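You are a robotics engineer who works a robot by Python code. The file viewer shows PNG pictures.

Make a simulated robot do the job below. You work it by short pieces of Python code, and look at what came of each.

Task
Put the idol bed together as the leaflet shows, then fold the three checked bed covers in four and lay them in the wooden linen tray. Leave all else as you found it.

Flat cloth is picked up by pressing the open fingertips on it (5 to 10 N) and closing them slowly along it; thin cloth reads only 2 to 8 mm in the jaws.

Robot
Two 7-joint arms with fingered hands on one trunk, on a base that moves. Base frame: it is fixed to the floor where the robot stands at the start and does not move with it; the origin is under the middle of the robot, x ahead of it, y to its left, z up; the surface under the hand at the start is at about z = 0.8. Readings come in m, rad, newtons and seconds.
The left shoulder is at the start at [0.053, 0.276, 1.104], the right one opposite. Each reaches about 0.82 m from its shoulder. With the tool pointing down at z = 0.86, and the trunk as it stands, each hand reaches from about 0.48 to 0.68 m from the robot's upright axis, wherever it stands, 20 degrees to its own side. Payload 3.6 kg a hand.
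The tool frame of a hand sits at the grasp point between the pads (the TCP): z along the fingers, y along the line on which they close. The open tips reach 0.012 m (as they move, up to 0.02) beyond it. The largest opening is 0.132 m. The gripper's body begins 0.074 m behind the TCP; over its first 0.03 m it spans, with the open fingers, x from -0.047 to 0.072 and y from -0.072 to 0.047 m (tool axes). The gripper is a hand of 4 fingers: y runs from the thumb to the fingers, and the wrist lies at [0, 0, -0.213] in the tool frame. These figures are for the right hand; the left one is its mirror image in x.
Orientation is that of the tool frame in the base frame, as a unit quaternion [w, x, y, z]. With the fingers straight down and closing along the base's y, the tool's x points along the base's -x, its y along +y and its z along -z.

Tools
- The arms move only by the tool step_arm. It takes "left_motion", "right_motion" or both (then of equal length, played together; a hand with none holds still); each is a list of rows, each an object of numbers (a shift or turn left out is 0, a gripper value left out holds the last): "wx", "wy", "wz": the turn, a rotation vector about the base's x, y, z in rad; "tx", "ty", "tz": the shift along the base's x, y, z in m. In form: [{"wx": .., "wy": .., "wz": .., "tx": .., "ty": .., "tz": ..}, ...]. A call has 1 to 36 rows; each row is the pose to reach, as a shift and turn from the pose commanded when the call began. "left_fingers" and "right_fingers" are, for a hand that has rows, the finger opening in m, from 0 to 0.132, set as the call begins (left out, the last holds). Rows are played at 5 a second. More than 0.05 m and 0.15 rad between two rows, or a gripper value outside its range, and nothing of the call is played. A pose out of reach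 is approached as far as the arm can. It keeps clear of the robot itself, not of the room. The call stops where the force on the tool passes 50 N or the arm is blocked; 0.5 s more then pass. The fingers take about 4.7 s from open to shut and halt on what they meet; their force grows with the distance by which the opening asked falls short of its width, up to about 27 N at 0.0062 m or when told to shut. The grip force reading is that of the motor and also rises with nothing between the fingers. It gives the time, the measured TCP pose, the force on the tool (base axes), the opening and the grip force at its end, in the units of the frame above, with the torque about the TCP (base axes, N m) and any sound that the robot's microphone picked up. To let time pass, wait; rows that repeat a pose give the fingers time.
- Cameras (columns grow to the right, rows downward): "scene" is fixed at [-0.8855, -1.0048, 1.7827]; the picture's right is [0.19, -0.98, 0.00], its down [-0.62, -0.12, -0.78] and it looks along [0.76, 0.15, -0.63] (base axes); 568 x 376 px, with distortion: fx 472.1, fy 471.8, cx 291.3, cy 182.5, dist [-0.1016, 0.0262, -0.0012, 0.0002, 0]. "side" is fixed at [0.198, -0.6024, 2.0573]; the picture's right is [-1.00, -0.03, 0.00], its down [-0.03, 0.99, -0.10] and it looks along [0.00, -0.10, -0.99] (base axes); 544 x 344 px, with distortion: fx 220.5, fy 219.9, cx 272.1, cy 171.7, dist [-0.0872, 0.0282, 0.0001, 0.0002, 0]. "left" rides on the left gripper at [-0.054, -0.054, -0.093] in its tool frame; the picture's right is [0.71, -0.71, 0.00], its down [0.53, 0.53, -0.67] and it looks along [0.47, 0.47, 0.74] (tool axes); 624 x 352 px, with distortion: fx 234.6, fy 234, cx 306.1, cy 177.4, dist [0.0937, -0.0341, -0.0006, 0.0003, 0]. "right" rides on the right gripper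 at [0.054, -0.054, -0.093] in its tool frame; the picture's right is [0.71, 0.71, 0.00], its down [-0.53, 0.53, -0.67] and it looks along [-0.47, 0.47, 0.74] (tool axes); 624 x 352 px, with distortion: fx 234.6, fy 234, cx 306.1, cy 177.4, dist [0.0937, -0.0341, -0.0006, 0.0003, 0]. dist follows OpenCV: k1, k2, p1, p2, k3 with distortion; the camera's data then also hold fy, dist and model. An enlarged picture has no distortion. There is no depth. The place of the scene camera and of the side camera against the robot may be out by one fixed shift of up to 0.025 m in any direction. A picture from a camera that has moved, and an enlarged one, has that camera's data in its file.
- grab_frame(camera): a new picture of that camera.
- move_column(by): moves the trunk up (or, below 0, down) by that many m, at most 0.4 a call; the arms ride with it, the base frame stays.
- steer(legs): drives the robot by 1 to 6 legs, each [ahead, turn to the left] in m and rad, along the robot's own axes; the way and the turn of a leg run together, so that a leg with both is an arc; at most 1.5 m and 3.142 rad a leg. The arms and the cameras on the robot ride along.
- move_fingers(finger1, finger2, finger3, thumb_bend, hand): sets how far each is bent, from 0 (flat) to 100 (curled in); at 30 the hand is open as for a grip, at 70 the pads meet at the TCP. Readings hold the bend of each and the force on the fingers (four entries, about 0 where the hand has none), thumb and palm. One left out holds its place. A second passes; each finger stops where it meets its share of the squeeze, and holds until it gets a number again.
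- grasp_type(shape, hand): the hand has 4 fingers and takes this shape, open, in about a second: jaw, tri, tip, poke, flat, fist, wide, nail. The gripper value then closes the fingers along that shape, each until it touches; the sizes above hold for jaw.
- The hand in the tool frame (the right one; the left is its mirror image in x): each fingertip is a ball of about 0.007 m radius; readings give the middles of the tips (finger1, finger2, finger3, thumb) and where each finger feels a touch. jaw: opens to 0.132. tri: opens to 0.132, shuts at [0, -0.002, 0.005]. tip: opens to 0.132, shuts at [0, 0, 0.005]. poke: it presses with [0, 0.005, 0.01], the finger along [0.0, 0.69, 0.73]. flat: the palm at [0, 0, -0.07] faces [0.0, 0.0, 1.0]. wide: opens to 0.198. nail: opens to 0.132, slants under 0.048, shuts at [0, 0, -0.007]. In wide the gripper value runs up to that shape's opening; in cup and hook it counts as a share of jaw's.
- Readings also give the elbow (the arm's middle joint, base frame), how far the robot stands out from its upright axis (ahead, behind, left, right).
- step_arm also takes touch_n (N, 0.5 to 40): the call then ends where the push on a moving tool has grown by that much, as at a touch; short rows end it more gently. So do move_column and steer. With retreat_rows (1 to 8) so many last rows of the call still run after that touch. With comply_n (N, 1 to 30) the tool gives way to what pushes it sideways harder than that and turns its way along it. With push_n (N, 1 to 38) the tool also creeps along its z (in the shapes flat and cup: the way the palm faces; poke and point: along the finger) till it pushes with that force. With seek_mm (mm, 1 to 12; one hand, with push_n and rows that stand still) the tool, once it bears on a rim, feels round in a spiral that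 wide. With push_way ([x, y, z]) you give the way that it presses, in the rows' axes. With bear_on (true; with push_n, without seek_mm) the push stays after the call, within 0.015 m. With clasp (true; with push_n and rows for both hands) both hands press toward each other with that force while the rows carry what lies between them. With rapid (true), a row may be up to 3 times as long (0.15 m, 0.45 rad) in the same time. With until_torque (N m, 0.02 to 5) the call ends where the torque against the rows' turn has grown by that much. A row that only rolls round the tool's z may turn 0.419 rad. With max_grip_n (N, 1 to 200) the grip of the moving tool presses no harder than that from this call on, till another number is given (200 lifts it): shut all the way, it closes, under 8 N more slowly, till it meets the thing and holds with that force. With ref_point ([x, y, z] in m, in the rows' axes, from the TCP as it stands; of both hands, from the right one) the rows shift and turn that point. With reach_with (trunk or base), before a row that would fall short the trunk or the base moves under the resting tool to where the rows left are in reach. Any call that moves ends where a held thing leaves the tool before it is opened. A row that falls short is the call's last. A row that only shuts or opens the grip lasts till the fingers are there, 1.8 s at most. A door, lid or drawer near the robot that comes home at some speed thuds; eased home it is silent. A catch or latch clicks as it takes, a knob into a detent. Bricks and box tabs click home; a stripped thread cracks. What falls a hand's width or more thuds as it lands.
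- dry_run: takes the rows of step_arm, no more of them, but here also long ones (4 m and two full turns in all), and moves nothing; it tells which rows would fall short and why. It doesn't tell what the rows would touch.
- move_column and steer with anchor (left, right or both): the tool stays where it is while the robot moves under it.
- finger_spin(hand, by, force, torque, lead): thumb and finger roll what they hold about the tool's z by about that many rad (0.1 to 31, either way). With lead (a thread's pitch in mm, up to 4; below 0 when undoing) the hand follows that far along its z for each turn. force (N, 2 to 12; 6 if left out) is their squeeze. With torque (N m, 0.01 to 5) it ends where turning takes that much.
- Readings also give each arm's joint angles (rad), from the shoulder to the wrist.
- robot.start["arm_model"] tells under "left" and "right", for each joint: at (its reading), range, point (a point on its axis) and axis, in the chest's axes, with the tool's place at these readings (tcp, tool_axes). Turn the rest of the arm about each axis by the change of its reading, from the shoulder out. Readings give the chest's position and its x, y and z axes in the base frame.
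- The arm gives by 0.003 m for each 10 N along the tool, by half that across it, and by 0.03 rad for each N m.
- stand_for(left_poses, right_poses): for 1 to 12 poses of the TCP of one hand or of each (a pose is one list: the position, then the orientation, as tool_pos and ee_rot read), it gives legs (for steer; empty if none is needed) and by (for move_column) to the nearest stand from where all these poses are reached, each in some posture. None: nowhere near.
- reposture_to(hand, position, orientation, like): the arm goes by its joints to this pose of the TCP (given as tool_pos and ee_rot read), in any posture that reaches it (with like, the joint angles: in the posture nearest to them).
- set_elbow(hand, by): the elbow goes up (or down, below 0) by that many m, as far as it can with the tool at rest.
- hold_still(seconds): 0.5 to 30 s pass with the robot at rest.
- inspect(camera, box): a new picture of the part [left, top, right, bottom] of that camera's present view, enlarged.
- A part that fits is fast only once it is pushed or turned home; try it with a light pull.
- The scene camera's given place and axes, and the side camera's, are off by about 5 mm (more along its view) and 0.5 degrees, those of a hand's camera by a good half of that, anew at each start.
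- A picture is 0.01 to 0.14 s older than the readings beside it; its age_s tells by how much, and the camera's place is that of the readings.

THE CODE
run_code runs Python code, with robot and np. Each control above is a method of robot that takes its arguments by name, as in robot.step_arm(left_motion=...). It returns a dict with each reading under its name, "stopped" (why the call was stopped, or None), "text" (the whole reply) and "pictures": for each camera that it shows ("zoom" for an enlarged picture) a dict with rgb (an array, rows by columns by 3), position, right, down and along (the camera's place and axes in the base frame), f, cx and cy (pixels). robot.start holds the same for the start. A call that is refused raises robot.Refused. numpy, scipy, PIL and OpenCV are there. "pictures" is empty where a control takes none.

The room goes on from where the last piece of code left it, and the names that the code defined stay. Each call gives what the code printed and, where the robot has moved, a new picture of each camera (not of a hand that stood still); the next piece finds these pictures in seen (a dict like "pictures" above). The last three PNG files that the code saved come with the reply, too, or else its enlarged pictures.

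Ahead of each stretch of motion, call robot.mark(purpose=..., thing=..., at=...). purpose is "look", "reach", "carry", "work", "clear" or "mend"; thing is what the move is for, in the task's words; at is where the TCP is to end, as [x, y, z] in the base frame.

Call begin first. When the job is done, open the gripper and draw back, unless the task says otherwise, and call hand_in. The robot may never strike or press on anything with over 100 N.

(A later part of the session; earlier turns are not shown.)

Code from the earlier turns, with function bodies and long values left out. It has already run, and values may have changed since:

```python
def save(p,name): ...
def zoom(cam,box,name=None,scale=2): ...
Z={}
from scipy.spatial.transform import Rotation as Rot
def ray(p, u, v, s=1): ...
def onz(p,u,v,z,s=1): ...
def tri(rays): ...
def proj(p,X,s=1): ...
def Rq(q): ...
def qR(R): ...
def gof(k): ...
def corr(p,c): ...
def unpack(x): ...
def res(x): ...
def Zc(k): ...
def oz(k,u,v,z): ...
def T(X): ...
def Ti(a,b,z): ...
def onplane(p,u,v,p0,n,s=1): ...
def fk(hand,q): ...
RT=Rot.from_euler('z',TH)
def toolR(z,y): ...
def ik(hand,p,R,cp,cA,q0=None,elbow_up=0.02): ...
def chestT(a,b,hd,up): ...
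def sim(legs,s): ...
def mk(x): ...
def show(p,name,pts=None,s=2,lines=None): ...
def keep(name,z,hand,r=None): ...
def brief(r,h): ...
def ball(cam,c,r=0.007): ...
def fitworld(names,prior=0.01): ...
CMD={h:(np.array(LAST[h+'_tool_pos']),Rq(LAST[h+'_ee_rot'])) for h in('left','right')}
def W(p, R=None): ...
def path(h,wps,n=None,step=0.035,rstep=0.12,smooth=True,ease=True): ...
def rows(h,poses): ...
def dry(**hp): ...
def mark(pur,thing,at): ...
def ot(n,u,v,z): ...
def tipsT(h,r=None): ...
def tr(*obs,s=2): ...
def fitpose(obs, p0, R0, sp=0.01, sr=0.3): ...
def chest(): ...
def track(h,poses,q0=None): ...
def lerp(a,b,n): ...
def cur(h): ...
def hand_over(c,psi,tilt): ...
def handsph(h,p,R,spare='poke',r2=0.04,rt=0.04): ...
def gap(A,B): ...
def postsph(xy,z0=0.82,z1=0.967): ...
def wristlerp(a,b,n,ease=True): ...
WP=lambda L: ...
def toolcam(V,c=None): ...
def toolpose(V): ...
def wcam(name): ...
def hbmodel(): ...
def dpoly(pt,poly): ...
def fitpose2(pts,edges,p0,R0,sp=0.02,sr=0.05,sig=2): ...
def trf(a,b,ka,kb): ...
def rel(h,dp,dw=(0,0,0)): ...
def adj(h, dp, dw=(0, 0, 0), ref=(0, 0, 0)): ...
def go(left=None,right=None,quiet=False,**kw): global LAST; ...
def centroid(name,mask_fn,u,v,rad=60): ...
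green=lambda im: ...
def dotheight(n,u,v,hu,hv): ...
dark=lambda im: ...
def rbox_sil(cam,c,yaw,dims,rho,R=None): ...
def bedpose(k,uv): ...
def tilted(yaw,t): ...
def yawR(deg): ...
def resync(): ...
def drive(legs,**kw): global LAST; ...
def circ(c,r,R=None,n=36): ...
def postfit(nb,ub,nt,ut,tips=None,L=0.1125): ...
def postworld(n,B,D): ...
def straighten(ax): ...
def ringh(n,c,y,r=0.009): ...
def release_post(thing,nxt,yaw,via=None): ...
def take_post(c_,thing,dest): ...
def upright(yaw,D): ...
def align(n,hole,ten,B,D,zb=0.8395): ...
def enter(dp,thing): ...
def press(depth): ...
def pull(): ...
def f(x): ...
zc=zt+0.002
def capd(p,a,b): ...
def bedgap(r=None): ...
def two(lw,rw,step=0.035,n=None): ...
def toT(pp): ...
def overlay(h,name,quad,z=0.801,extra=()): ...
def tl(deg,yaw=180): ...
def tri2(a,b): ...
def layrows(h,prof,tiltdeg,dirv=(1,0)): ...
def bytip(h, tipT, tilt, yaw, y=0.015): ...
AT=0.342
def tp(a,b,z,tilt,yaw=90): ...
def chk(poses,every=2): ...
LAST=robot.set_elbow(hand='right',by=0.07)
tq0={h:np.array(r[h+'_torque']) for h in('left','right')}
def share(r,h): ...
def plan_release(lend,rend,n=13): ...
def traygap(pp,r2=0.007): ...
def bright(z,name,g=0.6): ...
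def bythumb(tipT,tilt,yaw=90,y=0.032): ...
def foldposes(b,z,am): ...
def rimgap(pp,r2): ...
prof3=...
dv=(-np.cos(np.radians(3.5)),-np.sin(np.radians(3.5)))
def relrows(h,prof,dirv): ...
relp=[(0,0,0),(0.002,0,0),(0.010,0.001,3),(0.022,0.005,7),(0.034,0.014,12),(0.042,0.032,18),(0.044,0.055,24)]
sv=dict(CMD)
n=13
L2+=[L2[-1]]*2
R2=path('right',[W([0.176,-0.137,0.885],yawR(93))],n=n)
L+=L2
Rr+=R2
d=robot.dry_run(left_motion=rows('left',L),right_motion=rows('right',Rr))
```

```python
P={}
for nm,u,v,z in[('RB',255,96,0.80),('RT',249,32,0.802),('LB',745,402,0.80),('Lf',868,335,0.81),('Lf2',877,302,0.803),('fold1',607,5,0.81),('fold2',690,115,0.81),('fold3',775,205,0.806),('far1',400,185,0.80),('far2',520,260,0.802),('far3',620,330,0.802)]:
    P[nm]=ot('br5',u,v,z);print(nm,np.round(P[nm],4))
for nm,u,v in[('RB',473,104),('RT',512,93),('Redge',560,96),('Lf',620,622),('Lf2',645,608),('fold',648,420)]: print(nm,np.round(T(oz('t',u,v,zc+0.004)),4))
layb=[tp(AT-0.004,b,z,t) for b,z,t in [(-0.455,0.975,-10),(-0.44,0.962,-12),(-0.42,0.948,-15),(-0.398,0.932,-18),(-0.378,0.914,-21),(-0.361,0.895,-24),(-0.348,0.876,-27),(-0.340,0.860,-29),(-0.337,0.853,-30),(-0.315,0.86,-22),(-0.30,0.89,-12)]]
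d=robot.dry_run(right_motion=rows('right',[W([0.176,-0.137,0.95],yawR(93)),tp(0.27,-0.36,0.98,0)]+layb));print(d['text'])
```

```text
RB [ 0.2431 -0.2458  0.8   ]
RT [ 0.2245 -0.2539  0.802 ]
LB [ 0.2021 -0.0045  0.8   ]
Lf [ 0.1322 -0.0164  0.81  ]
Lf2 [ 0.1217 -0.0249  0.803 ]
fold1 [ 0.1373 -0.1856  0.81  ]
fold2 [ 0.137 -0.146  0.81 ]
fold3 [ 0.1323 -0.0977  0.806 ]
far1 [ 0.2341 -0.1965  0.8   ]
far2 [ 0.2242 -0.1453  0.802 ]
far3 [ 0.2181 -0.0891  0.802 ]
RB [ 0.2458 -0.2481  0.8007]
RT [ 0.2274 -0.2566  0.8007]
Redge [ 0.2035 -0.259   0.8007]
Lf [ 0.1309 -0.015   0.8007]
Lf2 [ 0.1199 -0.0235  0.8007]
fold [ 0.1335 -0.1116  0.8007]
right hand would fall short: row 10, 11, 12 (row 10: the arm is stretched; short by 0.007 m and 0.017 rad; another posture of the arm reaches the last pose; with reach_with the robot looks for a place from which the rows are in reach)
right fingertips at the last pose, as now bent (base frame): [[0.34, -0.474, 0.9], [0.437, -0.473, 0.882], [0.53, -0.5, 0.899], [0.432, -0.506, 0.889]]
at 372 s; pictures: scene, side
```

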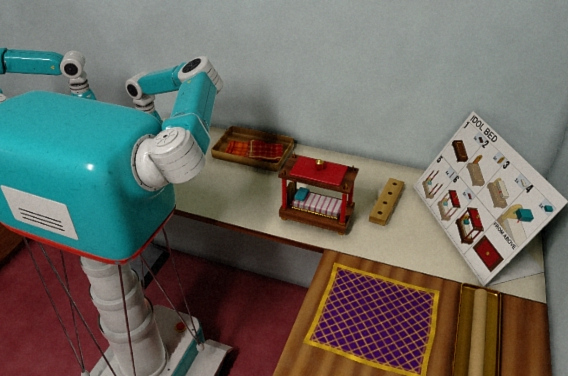

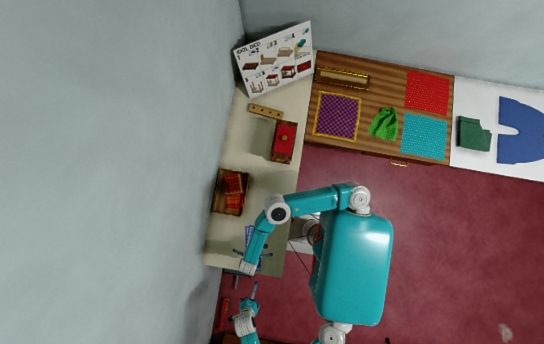

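```python
AB=0.330
layb=[tp(AB,b,z,t) for b,z,t in [(-0.455,0.975,-10),(-0.44,0.962,-12),(-0.42,0.948,-15),(-0.398,0.932,-18),(-0.378,0.914,-21),(-0.361,0.895,-23),(-0.348,0.876,-25),(-0.341,0.860,-26),(-0.339,0.853,-26),(-0.318,0.86,-19),(-0.305,0.89,-10)]]
d=robot.dry_run(right_motion=rows('right',[W([0.176,-0.137,0.95],yawR(93)),tp(0.27,-0.36,0.98,0)]+layb));print(d['text'][:300])
tq0['right']=np.array(LAST['right_torque'])
Pp=W([0.179,-0.1355,0.8175],yawR(95.7))
mark('reach','blue checked bed cover',Pp[0])
r=go(right=path('right',[Pp],n=7),right_fingers=0.05,quiet=True)
tq0['right']=np.array(r['right_torque'])
r=go(right=[CMD['right']]*4,push_n=8)
print(share(r,'right'),tipsT('right'))
```

```text
every row is in reach
right fingertips at the last pose, as now bent (base frame): [[0.331, -0.478, 0.9], [0.428, -0.477, 0.882], [0.521, -0.504, 0.899], [0.424, -0.51, 0.888]]
t 375.2 stopped None right T [ 0.1788 -0.1347  0.8127] F [0.0, 0.3, 7.9] Tq [0.08, -0.03, 0.01] open 0.0518 grip 0.1 tip bend [6.0, 55.0, 6.0, 54.0] ff [0.1, 0.1, 0.0, 0.0, 0.0, 0.1] 
 tips [[0.0961, 0.0004, -0.0103], [0.0004, 0.0313, 0.0045], [-0.0954, -0.0005, -0.0084], [0.0002, -0.0321, 0.0052]] 
 q [1.63, 0.007, -1.742, 1.098, 1.747, -1.127, -0.314] elbow [ 0.0968 -0.3867  1.1451]
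 err [-0.0002  0.0008 -0.0048] 0.0074
-0.011340162194846362 [[ 0.0833 -0.1444  0.8232]
 [ 0.1751 -0.1036  0.8083]
 [ 0.2738 -0.1251  0.8209]
 [ 0.182  -0.1666  0.8074]]
at 375 s; pictures: scene, right, side
```

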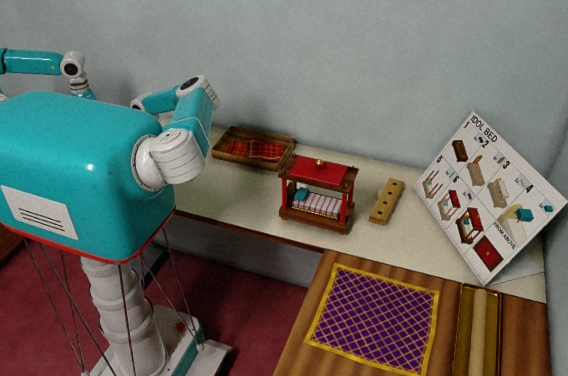

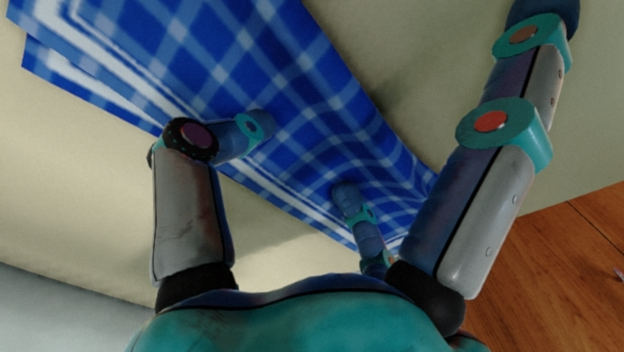

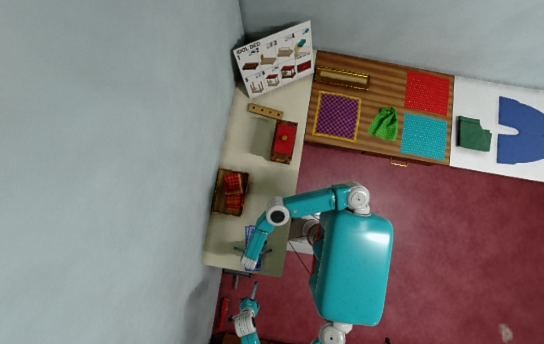

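```python
mark('work','blue checked bed cover',CMD['right'][0])
r=go(right=[adj('right',[0,0,0],(0.25,0,0))]*9,push_n=8,right_fingers=0.0)
print(tipsT('right'))
z=zoom('right',[120,0,520,300]);keep('br6',z,'right');bright(z,'a.png',0.75)
z=zoom('left',[360,60,624,240]);bright(z,'b.png',0.75)
```

```text
t 377.5 stopped None right T [ 0.1793 -0.1356  0.8134] F [-0.4, -0.7, 11.0] Tq [-0.04, -0.02, 0.01] open 0.0038 grip 0.5 tip bend [6.0, 67.0, 6.0, 70.0] ff [0.0, 0.1, 0.1, 0.0, 0.0, 0.0] 
 tips [[0.0961, 0.0004, -0.0103], [0.0003, 0.0118, 0.005], [-0.0954, -0.0005, -0.0084], [0.0003, -0.0045, 0.0052]] 
 q [1.63, 0.01, -1.742, 1.101, 1.745, -1.127, -0.312] elbow [ 0.0969 -0.3878  1.1459]
 err [ 0.0004 -0.0009  0.0007] 0.0049
[[ 0.0837 -0.1452  0.8239]
 [ 0.1777 -0.1239  0.8085]
 [ 0.2742 -0.1263  0.8216]
 [ 0.1794 -0.1401  0.8082]]
at 378 s; pictures: scene, right, side, a.png, b.png
```

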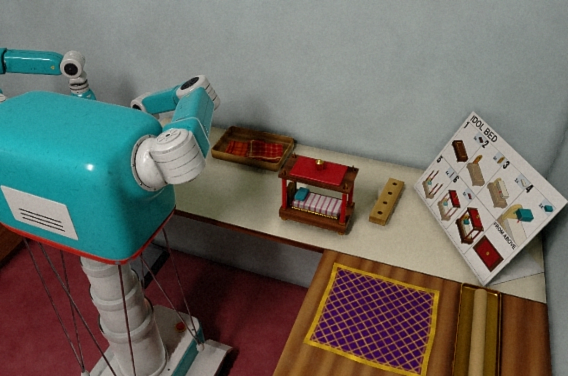

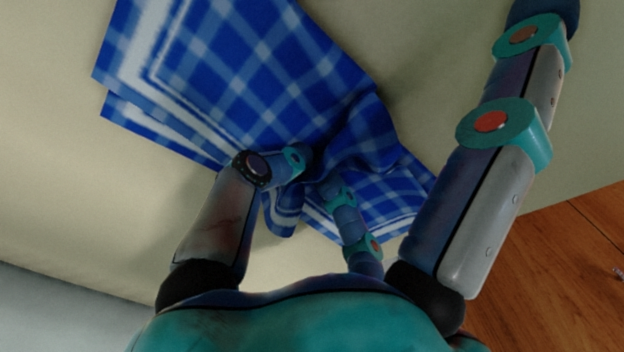

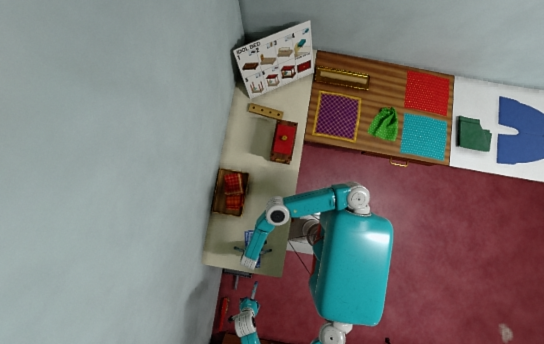

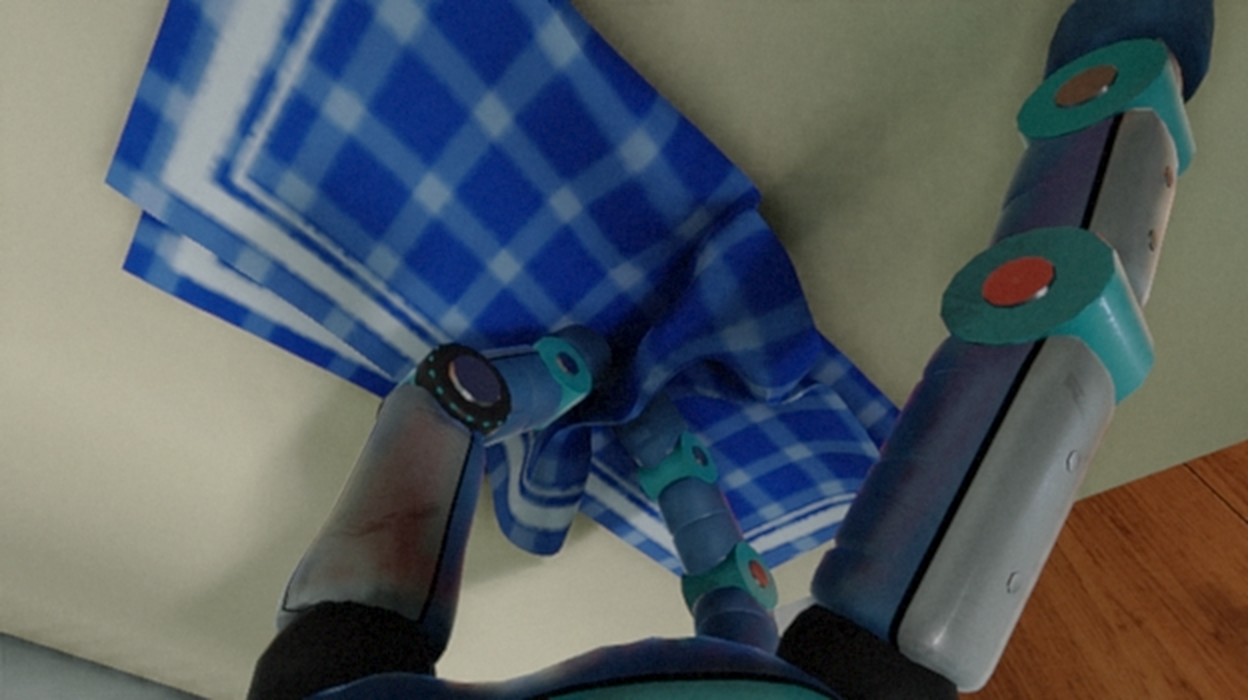

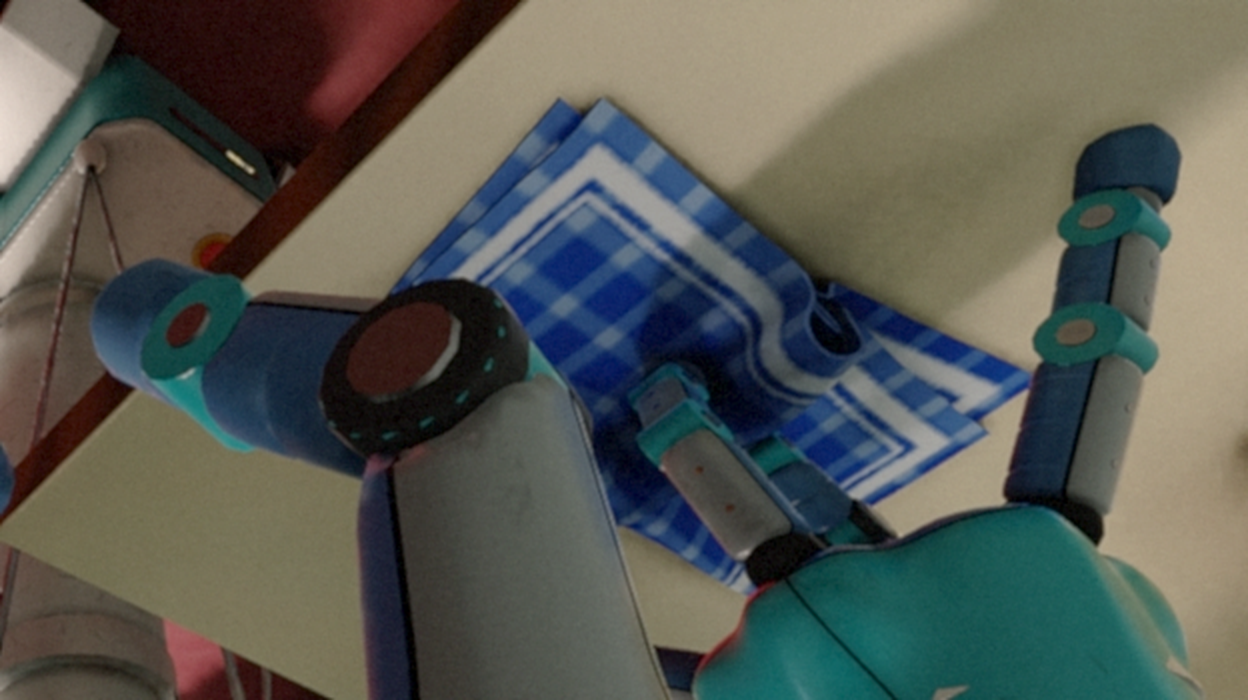

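```python
p0=T(CMD['right'][0])
carry=[adj('right',[0,0,0.001]),adj('right',[0,0,0.005])]
sv=CMD['right'];CMD['right']=carry[-1]
carry+=path('right',[W([p0[0],p0[1],0.88],yawR(95.7)),W([p0[0]+0.005,p0[1]-0.008,0.95],yawR(95)),tp(0.245,-0.28,0.99,0,92),tp(0.315,-0.41,0.988,-6),tp(AB,-0.45,0.98,-10)],step=0.022)
CMD['right']=sv
d=robot.dry_run(right_motion=rows('right',carry));print(len(carry),d['text'][:100]);g=chk(carry,6)
if 'every row' in d['text'] and g>0.05:
    mark('carry','blue checked bed cover',carry[-1][0])
    r=go(right=carry);print(bedgap())
    z=zoom('right',[120,0,460,230]);keep('br7',z,'right');bright(z,'a.png',0.75)
    z=zoom('scene',[215,95,305,175]);Z['s']=z;bright(z,'b.png',0.75)
    z=zoom('side',[205,165,265,220]);Z['t']=z;bright(z,'c.png',0.75)
```

```text
27 every row is in reach
right fingertips at the last pose, as now bent (base frame): [[0.311, -0.621, 
[ 0.179 -0.136  0.814] 0.0 [ 0.1  -0.39  1.15] bed 0.232 wall 0.175 low 0.8
[ 0.18  -0.137  0.906] 0.0 [ 0.1 -0.4  1.2] bed 0.258 wall 0.174 low 0.892
[ 0.207 -0.195  0.978] 0.0 [ 0.11 -0.46  1.25] bed 0.257 wall 0.147 low 0.964
[ 0.268 -0.322  0.99 ] 0.0 [ 0.11 -0.55  1.26] bed 0.225 wall 0.086 low 0.976
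[ 0.319 -0.42   0.987] 0.0 [ 0.1  -0.58  1.25] bed 0.21 wall 0.035 low 0.972
[ 0.33 -0.45  0.98] 0.0 [ 0.1  -0.58  1.24] bed 0.204 wall 0.024 low 0.965
t 383.7 stopped None right T [ 0.3289 -0.4506  0.9752] F [-0.3, 0.5, -0.1] Tq [-0.07, -0.06, 0.01] open 0.0043 grip 27.2 tip bend [28.0, 69.0, 27.0, 70.0] ff [0.0, 0.1, 0.0, 0.0, 0.1, 0.0] 
 tips [[0.075, 0.0004, 0.0039], [0.0003, 0.0096, 0.0039], [-0.0745, 0.0009, 0.004], [0.0006, -0.0035, 0.0047]] 
 q [1.726, 0.716, -1.684, 1.189, 1.794, -1.475, -0.812] elbow [ 0.1013 -0.5842  1.2399]
 err [-0.0011 -0.0006 -0.0048] 0.0052
0.199
at 385 s; pictures: scene, right, side, a.png, b.png, c.png
```

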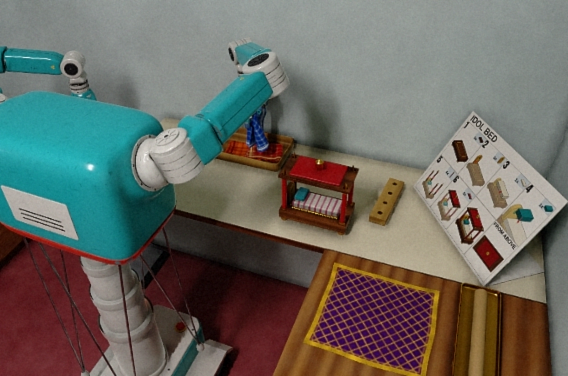

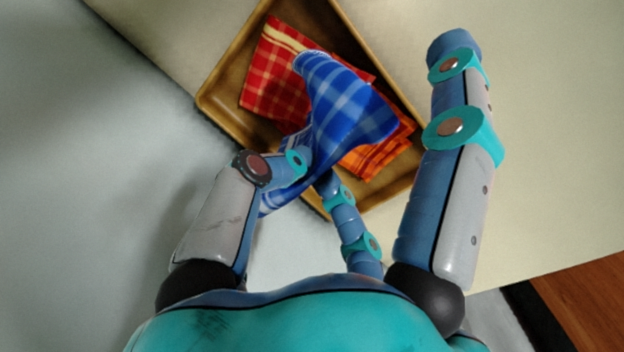

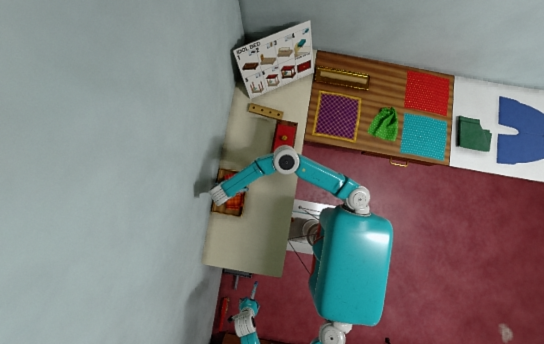

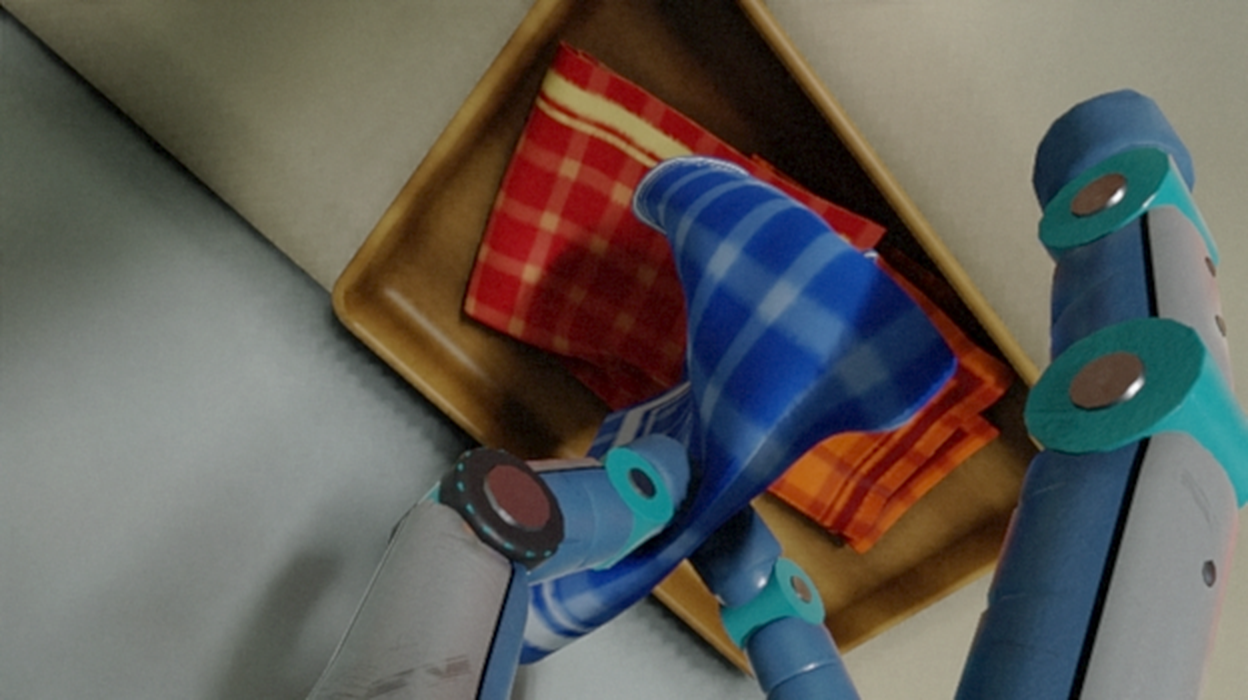

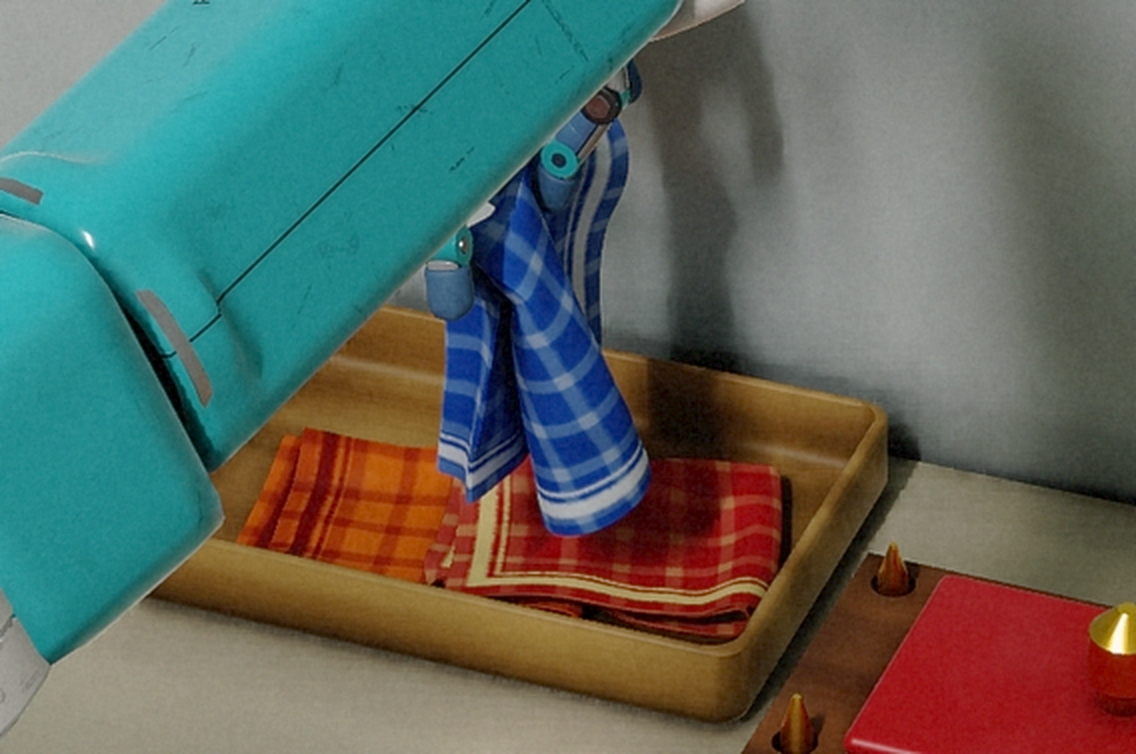

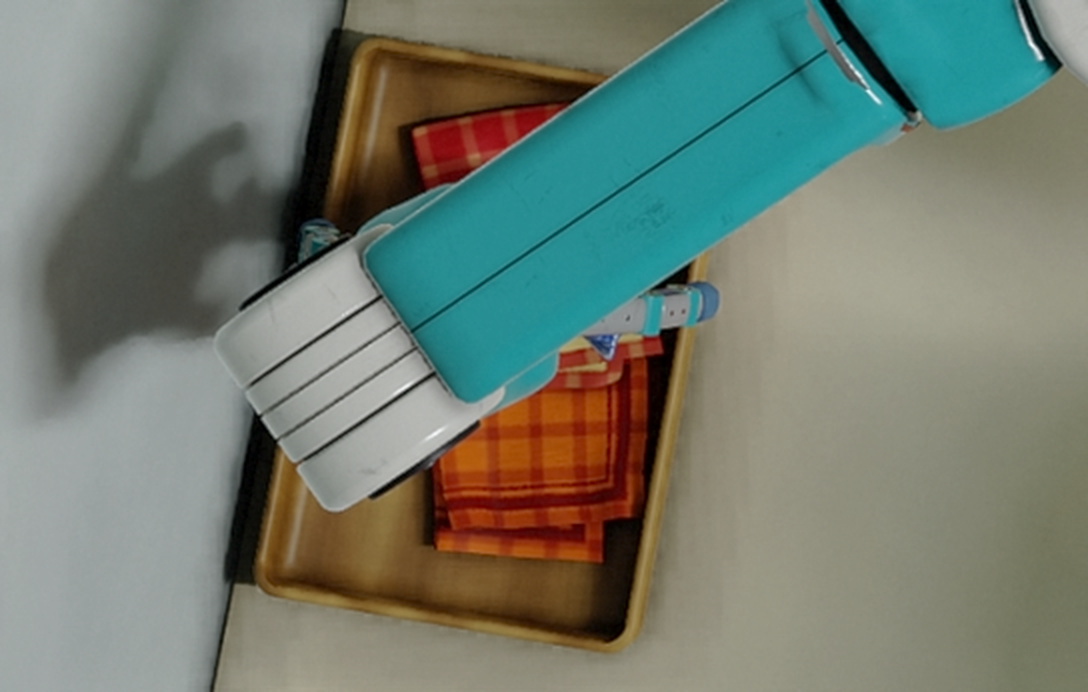

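```python
z=zoom('scene',[238,104,280,156]);Z['s']=z;bright(z,'a.png',0.7)
z=zoom('right',[250,35,410,225]);keep('br8',z,'right');bright(z,'b.png',0.7)
z=zoom('left',[480,130,624,280]);keep('bl7',z,'left');bright(z,'c.png',0.7)
```

```text
at 385 s; pictures: a.png, b.png, c.png
```

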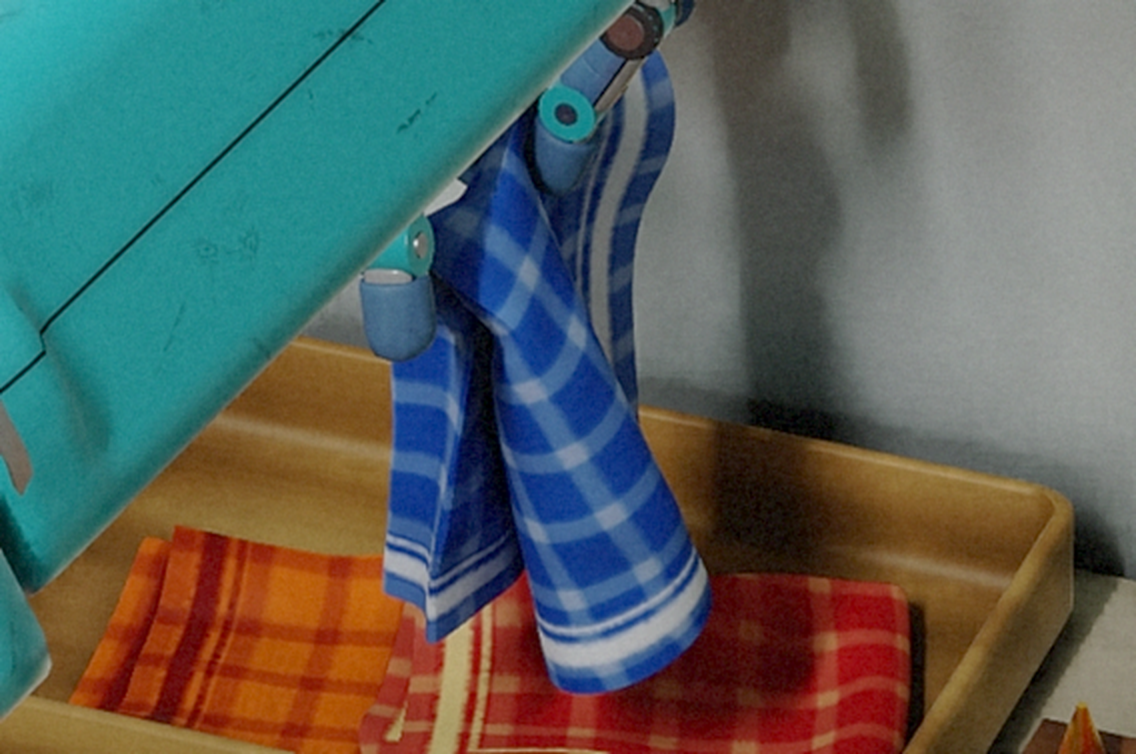

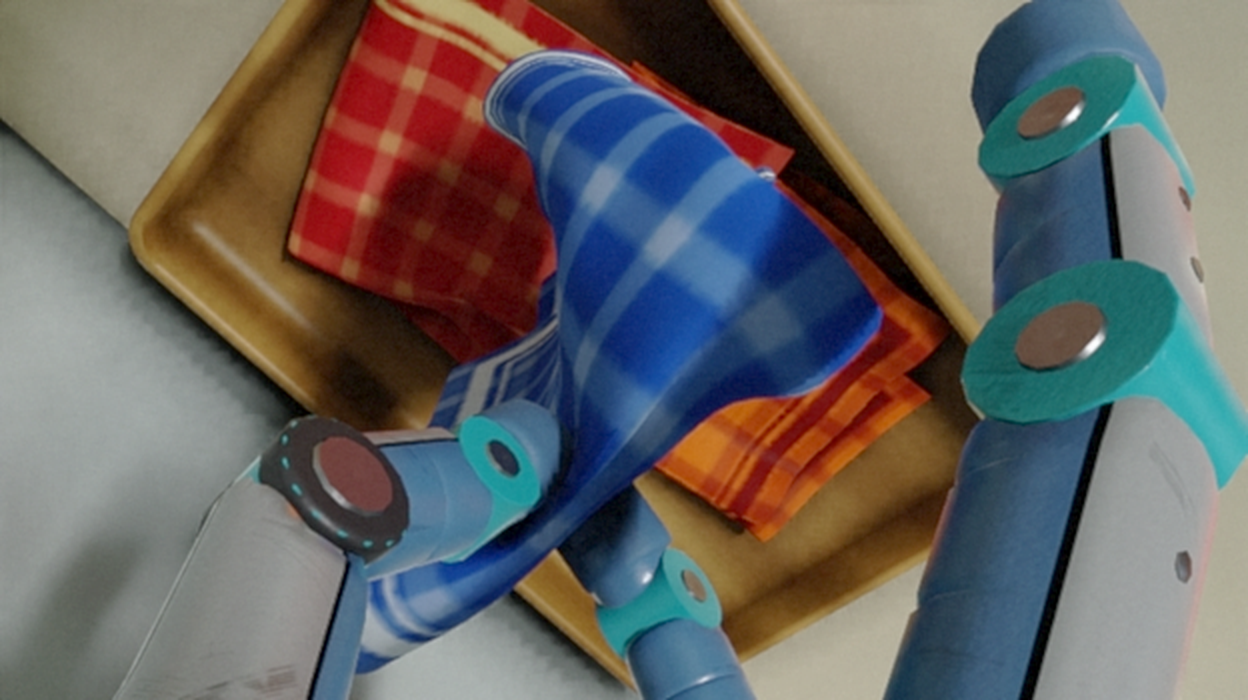

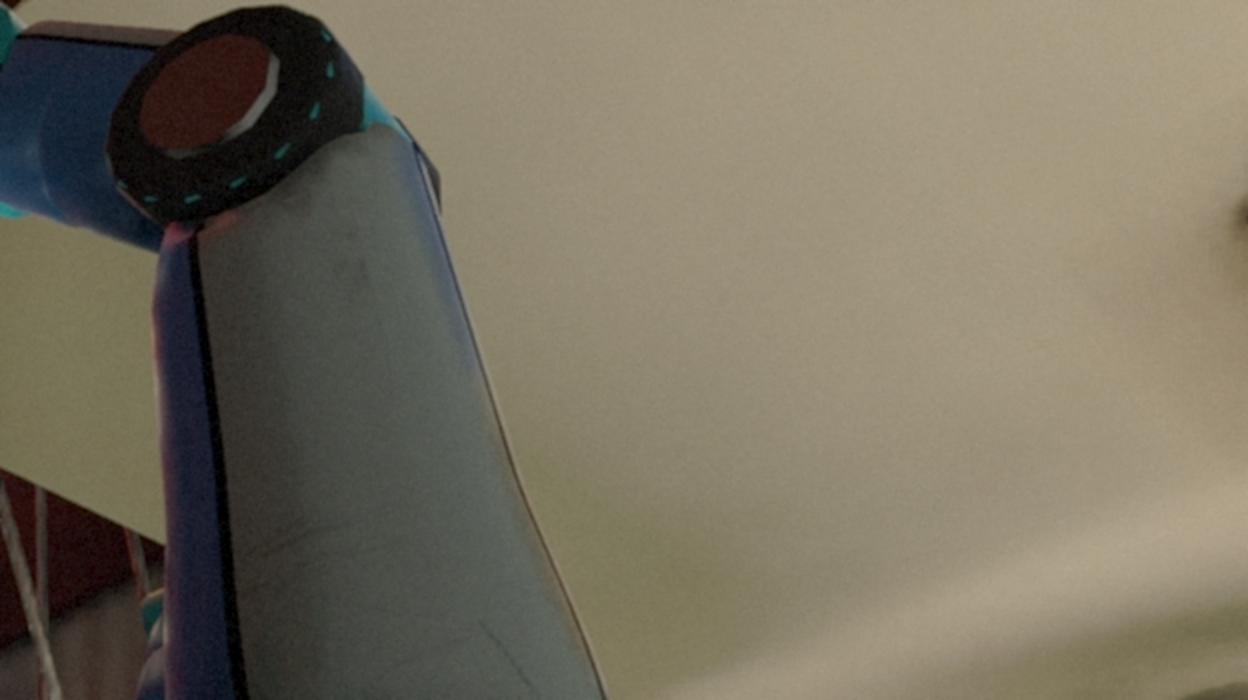

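```python
print(tri2(('s',432,640),('br8',768,175)))
print(tri2(('s',600,692),('br8',590,52)),tri2(('s',710,610),('br8',484,100)))
print([np.round(ot('br8',448,372,z),3) for z in(0.84,0.85,0.86,0.87)])
print([np.round(ot('br8',545,285,z),3) for z in(0.84,0.85,0.86,0.87)])
for nm,u,v,z in[('red top corner',793,150,0.826),('red crest far',289,250,0.82),('orange top',945,330,0.812),('orange exp',930,398,0.807),('orange fold',765,540,0.808)]: print(nm,np.round(ot('br8',u,v,z),3))
print(tri2(('s',905,592),('br8',289,250)))
```

```text
(array([ 0.2904, -0.4358,  0.8581]), 0.0013)
(array([ 0.3028, -0.4779,  0.8451]), 0.004) (array([ 0.3279, -0.4916,  0.8548]), 0.0002)
[array([ 0.394, -0.448,  0.84 ]), array([ 0.389, -0.45 ,  0.85 ]), array([ 0.384, -0.452,  0.86 ]), array([ 0.379, -0.453,  0.87 ])]
[array([ 0.353, -0.448,  0.84 ]), array([ 0.35 , -0.449,  0.85 ]), array([ 0.347, -0.451,  0.86 ]), array([ 0.343, -0.453,  0.87 ])]
red top corner [ 0.284 -0.427  0.826]
red crest far [ 0.411 -0.505  0.82 ]
orange top [ 0.282 -0.351  0.812]
orange exp [ 0.297 -0.331  0.807]
orange fold [ 0.371 -0.319  0.808]
(array([ 0.4197, -0.5057,  0.8034]), 0.0001)
at 385 s; pictures: none, as the robot has not moved
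```

```python
lay=[tp(AB+0.002,b,z,t) for b,z,t in [(-0.446,0.975,-11),(-0.436,0.966,-13),(-0.422,0.956,-15),(-0.405,0.945,-17),(-0.387,0.931,-19),(-0.371,0.915,-21),(-0.359,0.901,-23),(-0.354,0.894,-24)]]
mark('carry','blue checked bed cover',tp(AB,-0.339,0.855,-26)[0])
r=go(right=lay)
z=zoom('scene',[215,110,295,170]);Z['s']=z;bright(z,'a.png',0.7)
z=zoom('side',[205,165,265,220]);Z['t']=z;bright(z,'b.png',0.75)
z=zoom('right',[60,0,460,230]);keep('br9',z,'right');bright(z,'c.png',0.75)
```

```text
t 387.0 stopped None right T [ 0.3309 -0.3536  0.8886] F [-0.5, 0.7, 0.0] Tq [-0.1, -0.08, 0.04] open 0.0045 grip 26.8 tip bend [28.0, 69.0, 27.0, 70.0] ff [0.0, 0.0, 0.1, 0.0, 0.1, 0.1] 
 tips [[0.075, 0.0004, 0.0039], [0.0002, 0.0092, 0.0043], [-0.0745, 0.0009, 0.004], [0.0006, -0.0035, 0.0047]] 
 q [1.653, 0.202, -1.796, 0.742, 1.696, -1.545, -0.745] elbow [ 0.1135 -0.4409  1.167 ]
 err [-0.0011  0.0004 -0.0054] 0.0026
at 387 s; pictures: scene, right, side, a.png, b.png, c.png
```

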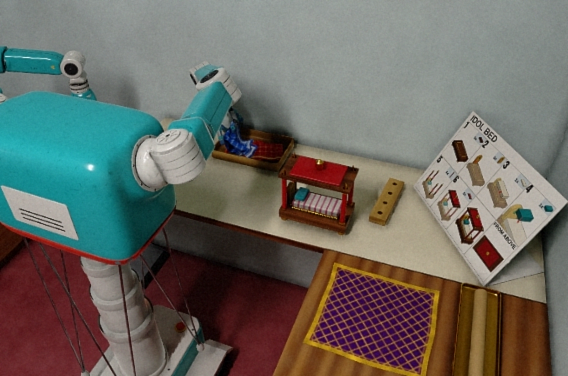

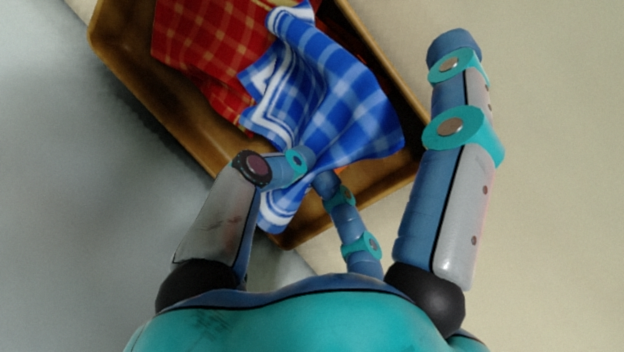

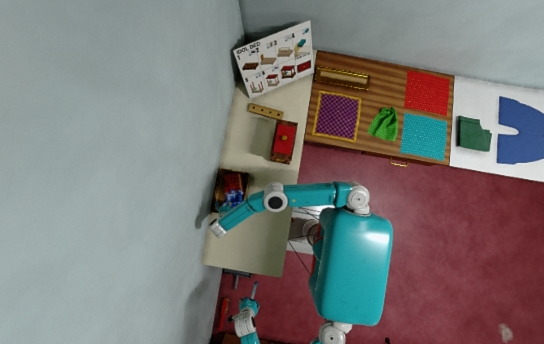

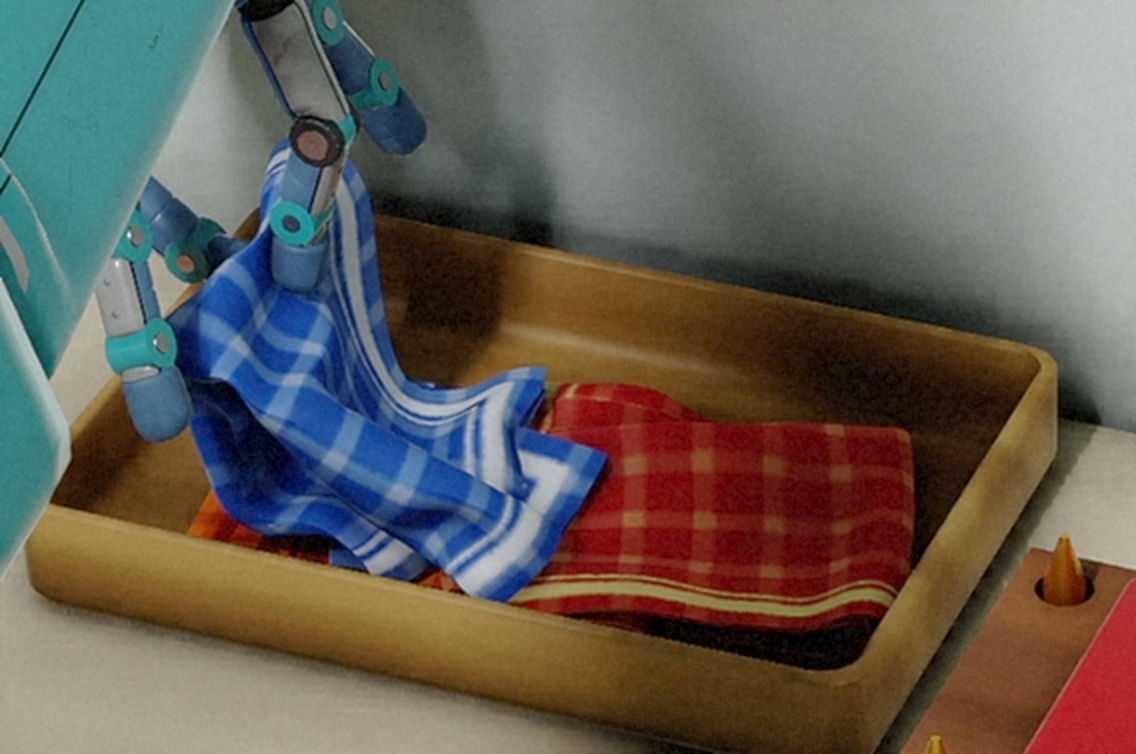

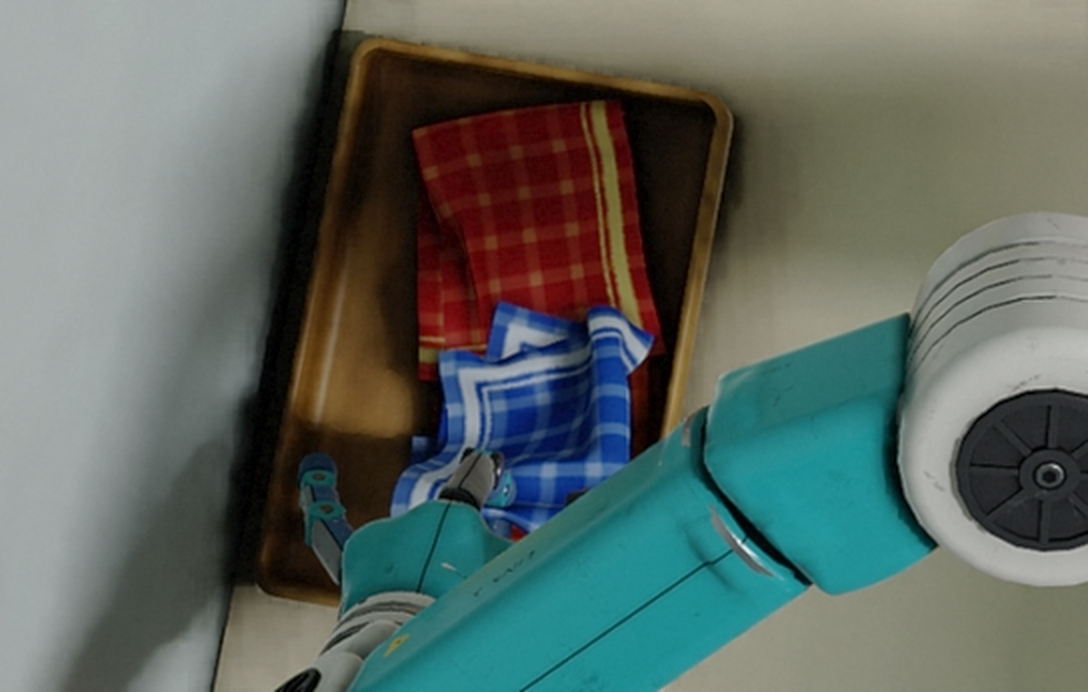

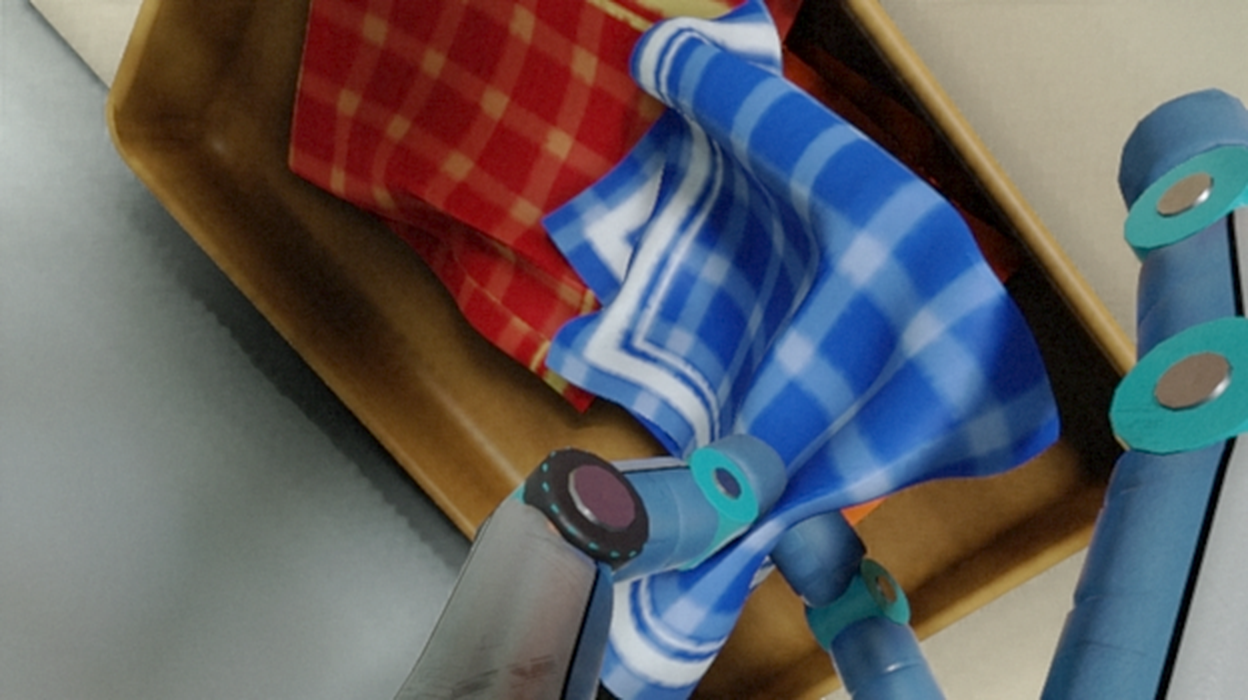

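```python
up=path('right',[tp(AB+0.002,-0.385,0.95,-22),tp(AB+0.002,-0.43,0.984,-20),tp(AB+0.002,-0.49,0.982,-18)],step=0.02)
d=robot.dry_run(right_motion=rows('right',up));print(len(up),d['text'][:100]);print(chk(up,4))
mark('mend','blue checked bed cover',up[-1][0])
r=go(right=up)
z=zoom('scene',[225,100,305,170]);Z['s']=z;bright(z,'a.png',0.7)
z=zoom('right',[120,0,460,230]);keep('br10',z,'right');bright(z,'c.png',0.75)
```

```text
11 every row is in reach
right fingertips at the last pose, as now bent (base frame): [[0.328, -0.667, 
[ 0.332 -0.359  0.908] 0.0 [ 0.12 -0.45  1.18] bed 0.207 wall 0.022 low 0.892
[ 0.332 -0.397  0.963] 0.0 [ 0.12 -0.5   1.22] bed 0.214 wall 0.022 low 0.947
[ 0.332 -0.46   0.984] 0.0 [ 0.11 -0.56  1.24] bed 0.21 wall 0.022 low 0.968
[ 0.332 -0.49   0.982] 0.0 [ 0.1  -0.59  1.25] bed 0.202 wall 0.022 low 0.966
0.20170497405764304
t 389.7 stopped None right T [ 0.3313 -0.4899  0.9767] F [-0.2, 0.8, -0.4] Tq [-0.12, -0.04, 0.03] open 0.0045 grip 27.0 tip bend [28.0, 69.0, 27.0, 70.0] ff [0.0, 0.0, 0.0, 0.0, 0.1, 0.1] 
 tips [[0.075, 0.0004, 0.0039], [0.0002, 0.0092, 0.0043], [-0.0745, 0.0009, 0.004], [0.0006, -0.0035, 0.0047]] 
 q [1.759, 0.724, -1.775, 1.192, 1.744, -1.51, -0.831] elbow [ 0.0994 -0.5853  1.2469]
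 err [-0.0007  0.0001 -0.0053] 0.0096
at 390 s; pictures: scene, right, side, a.png, c.png
```

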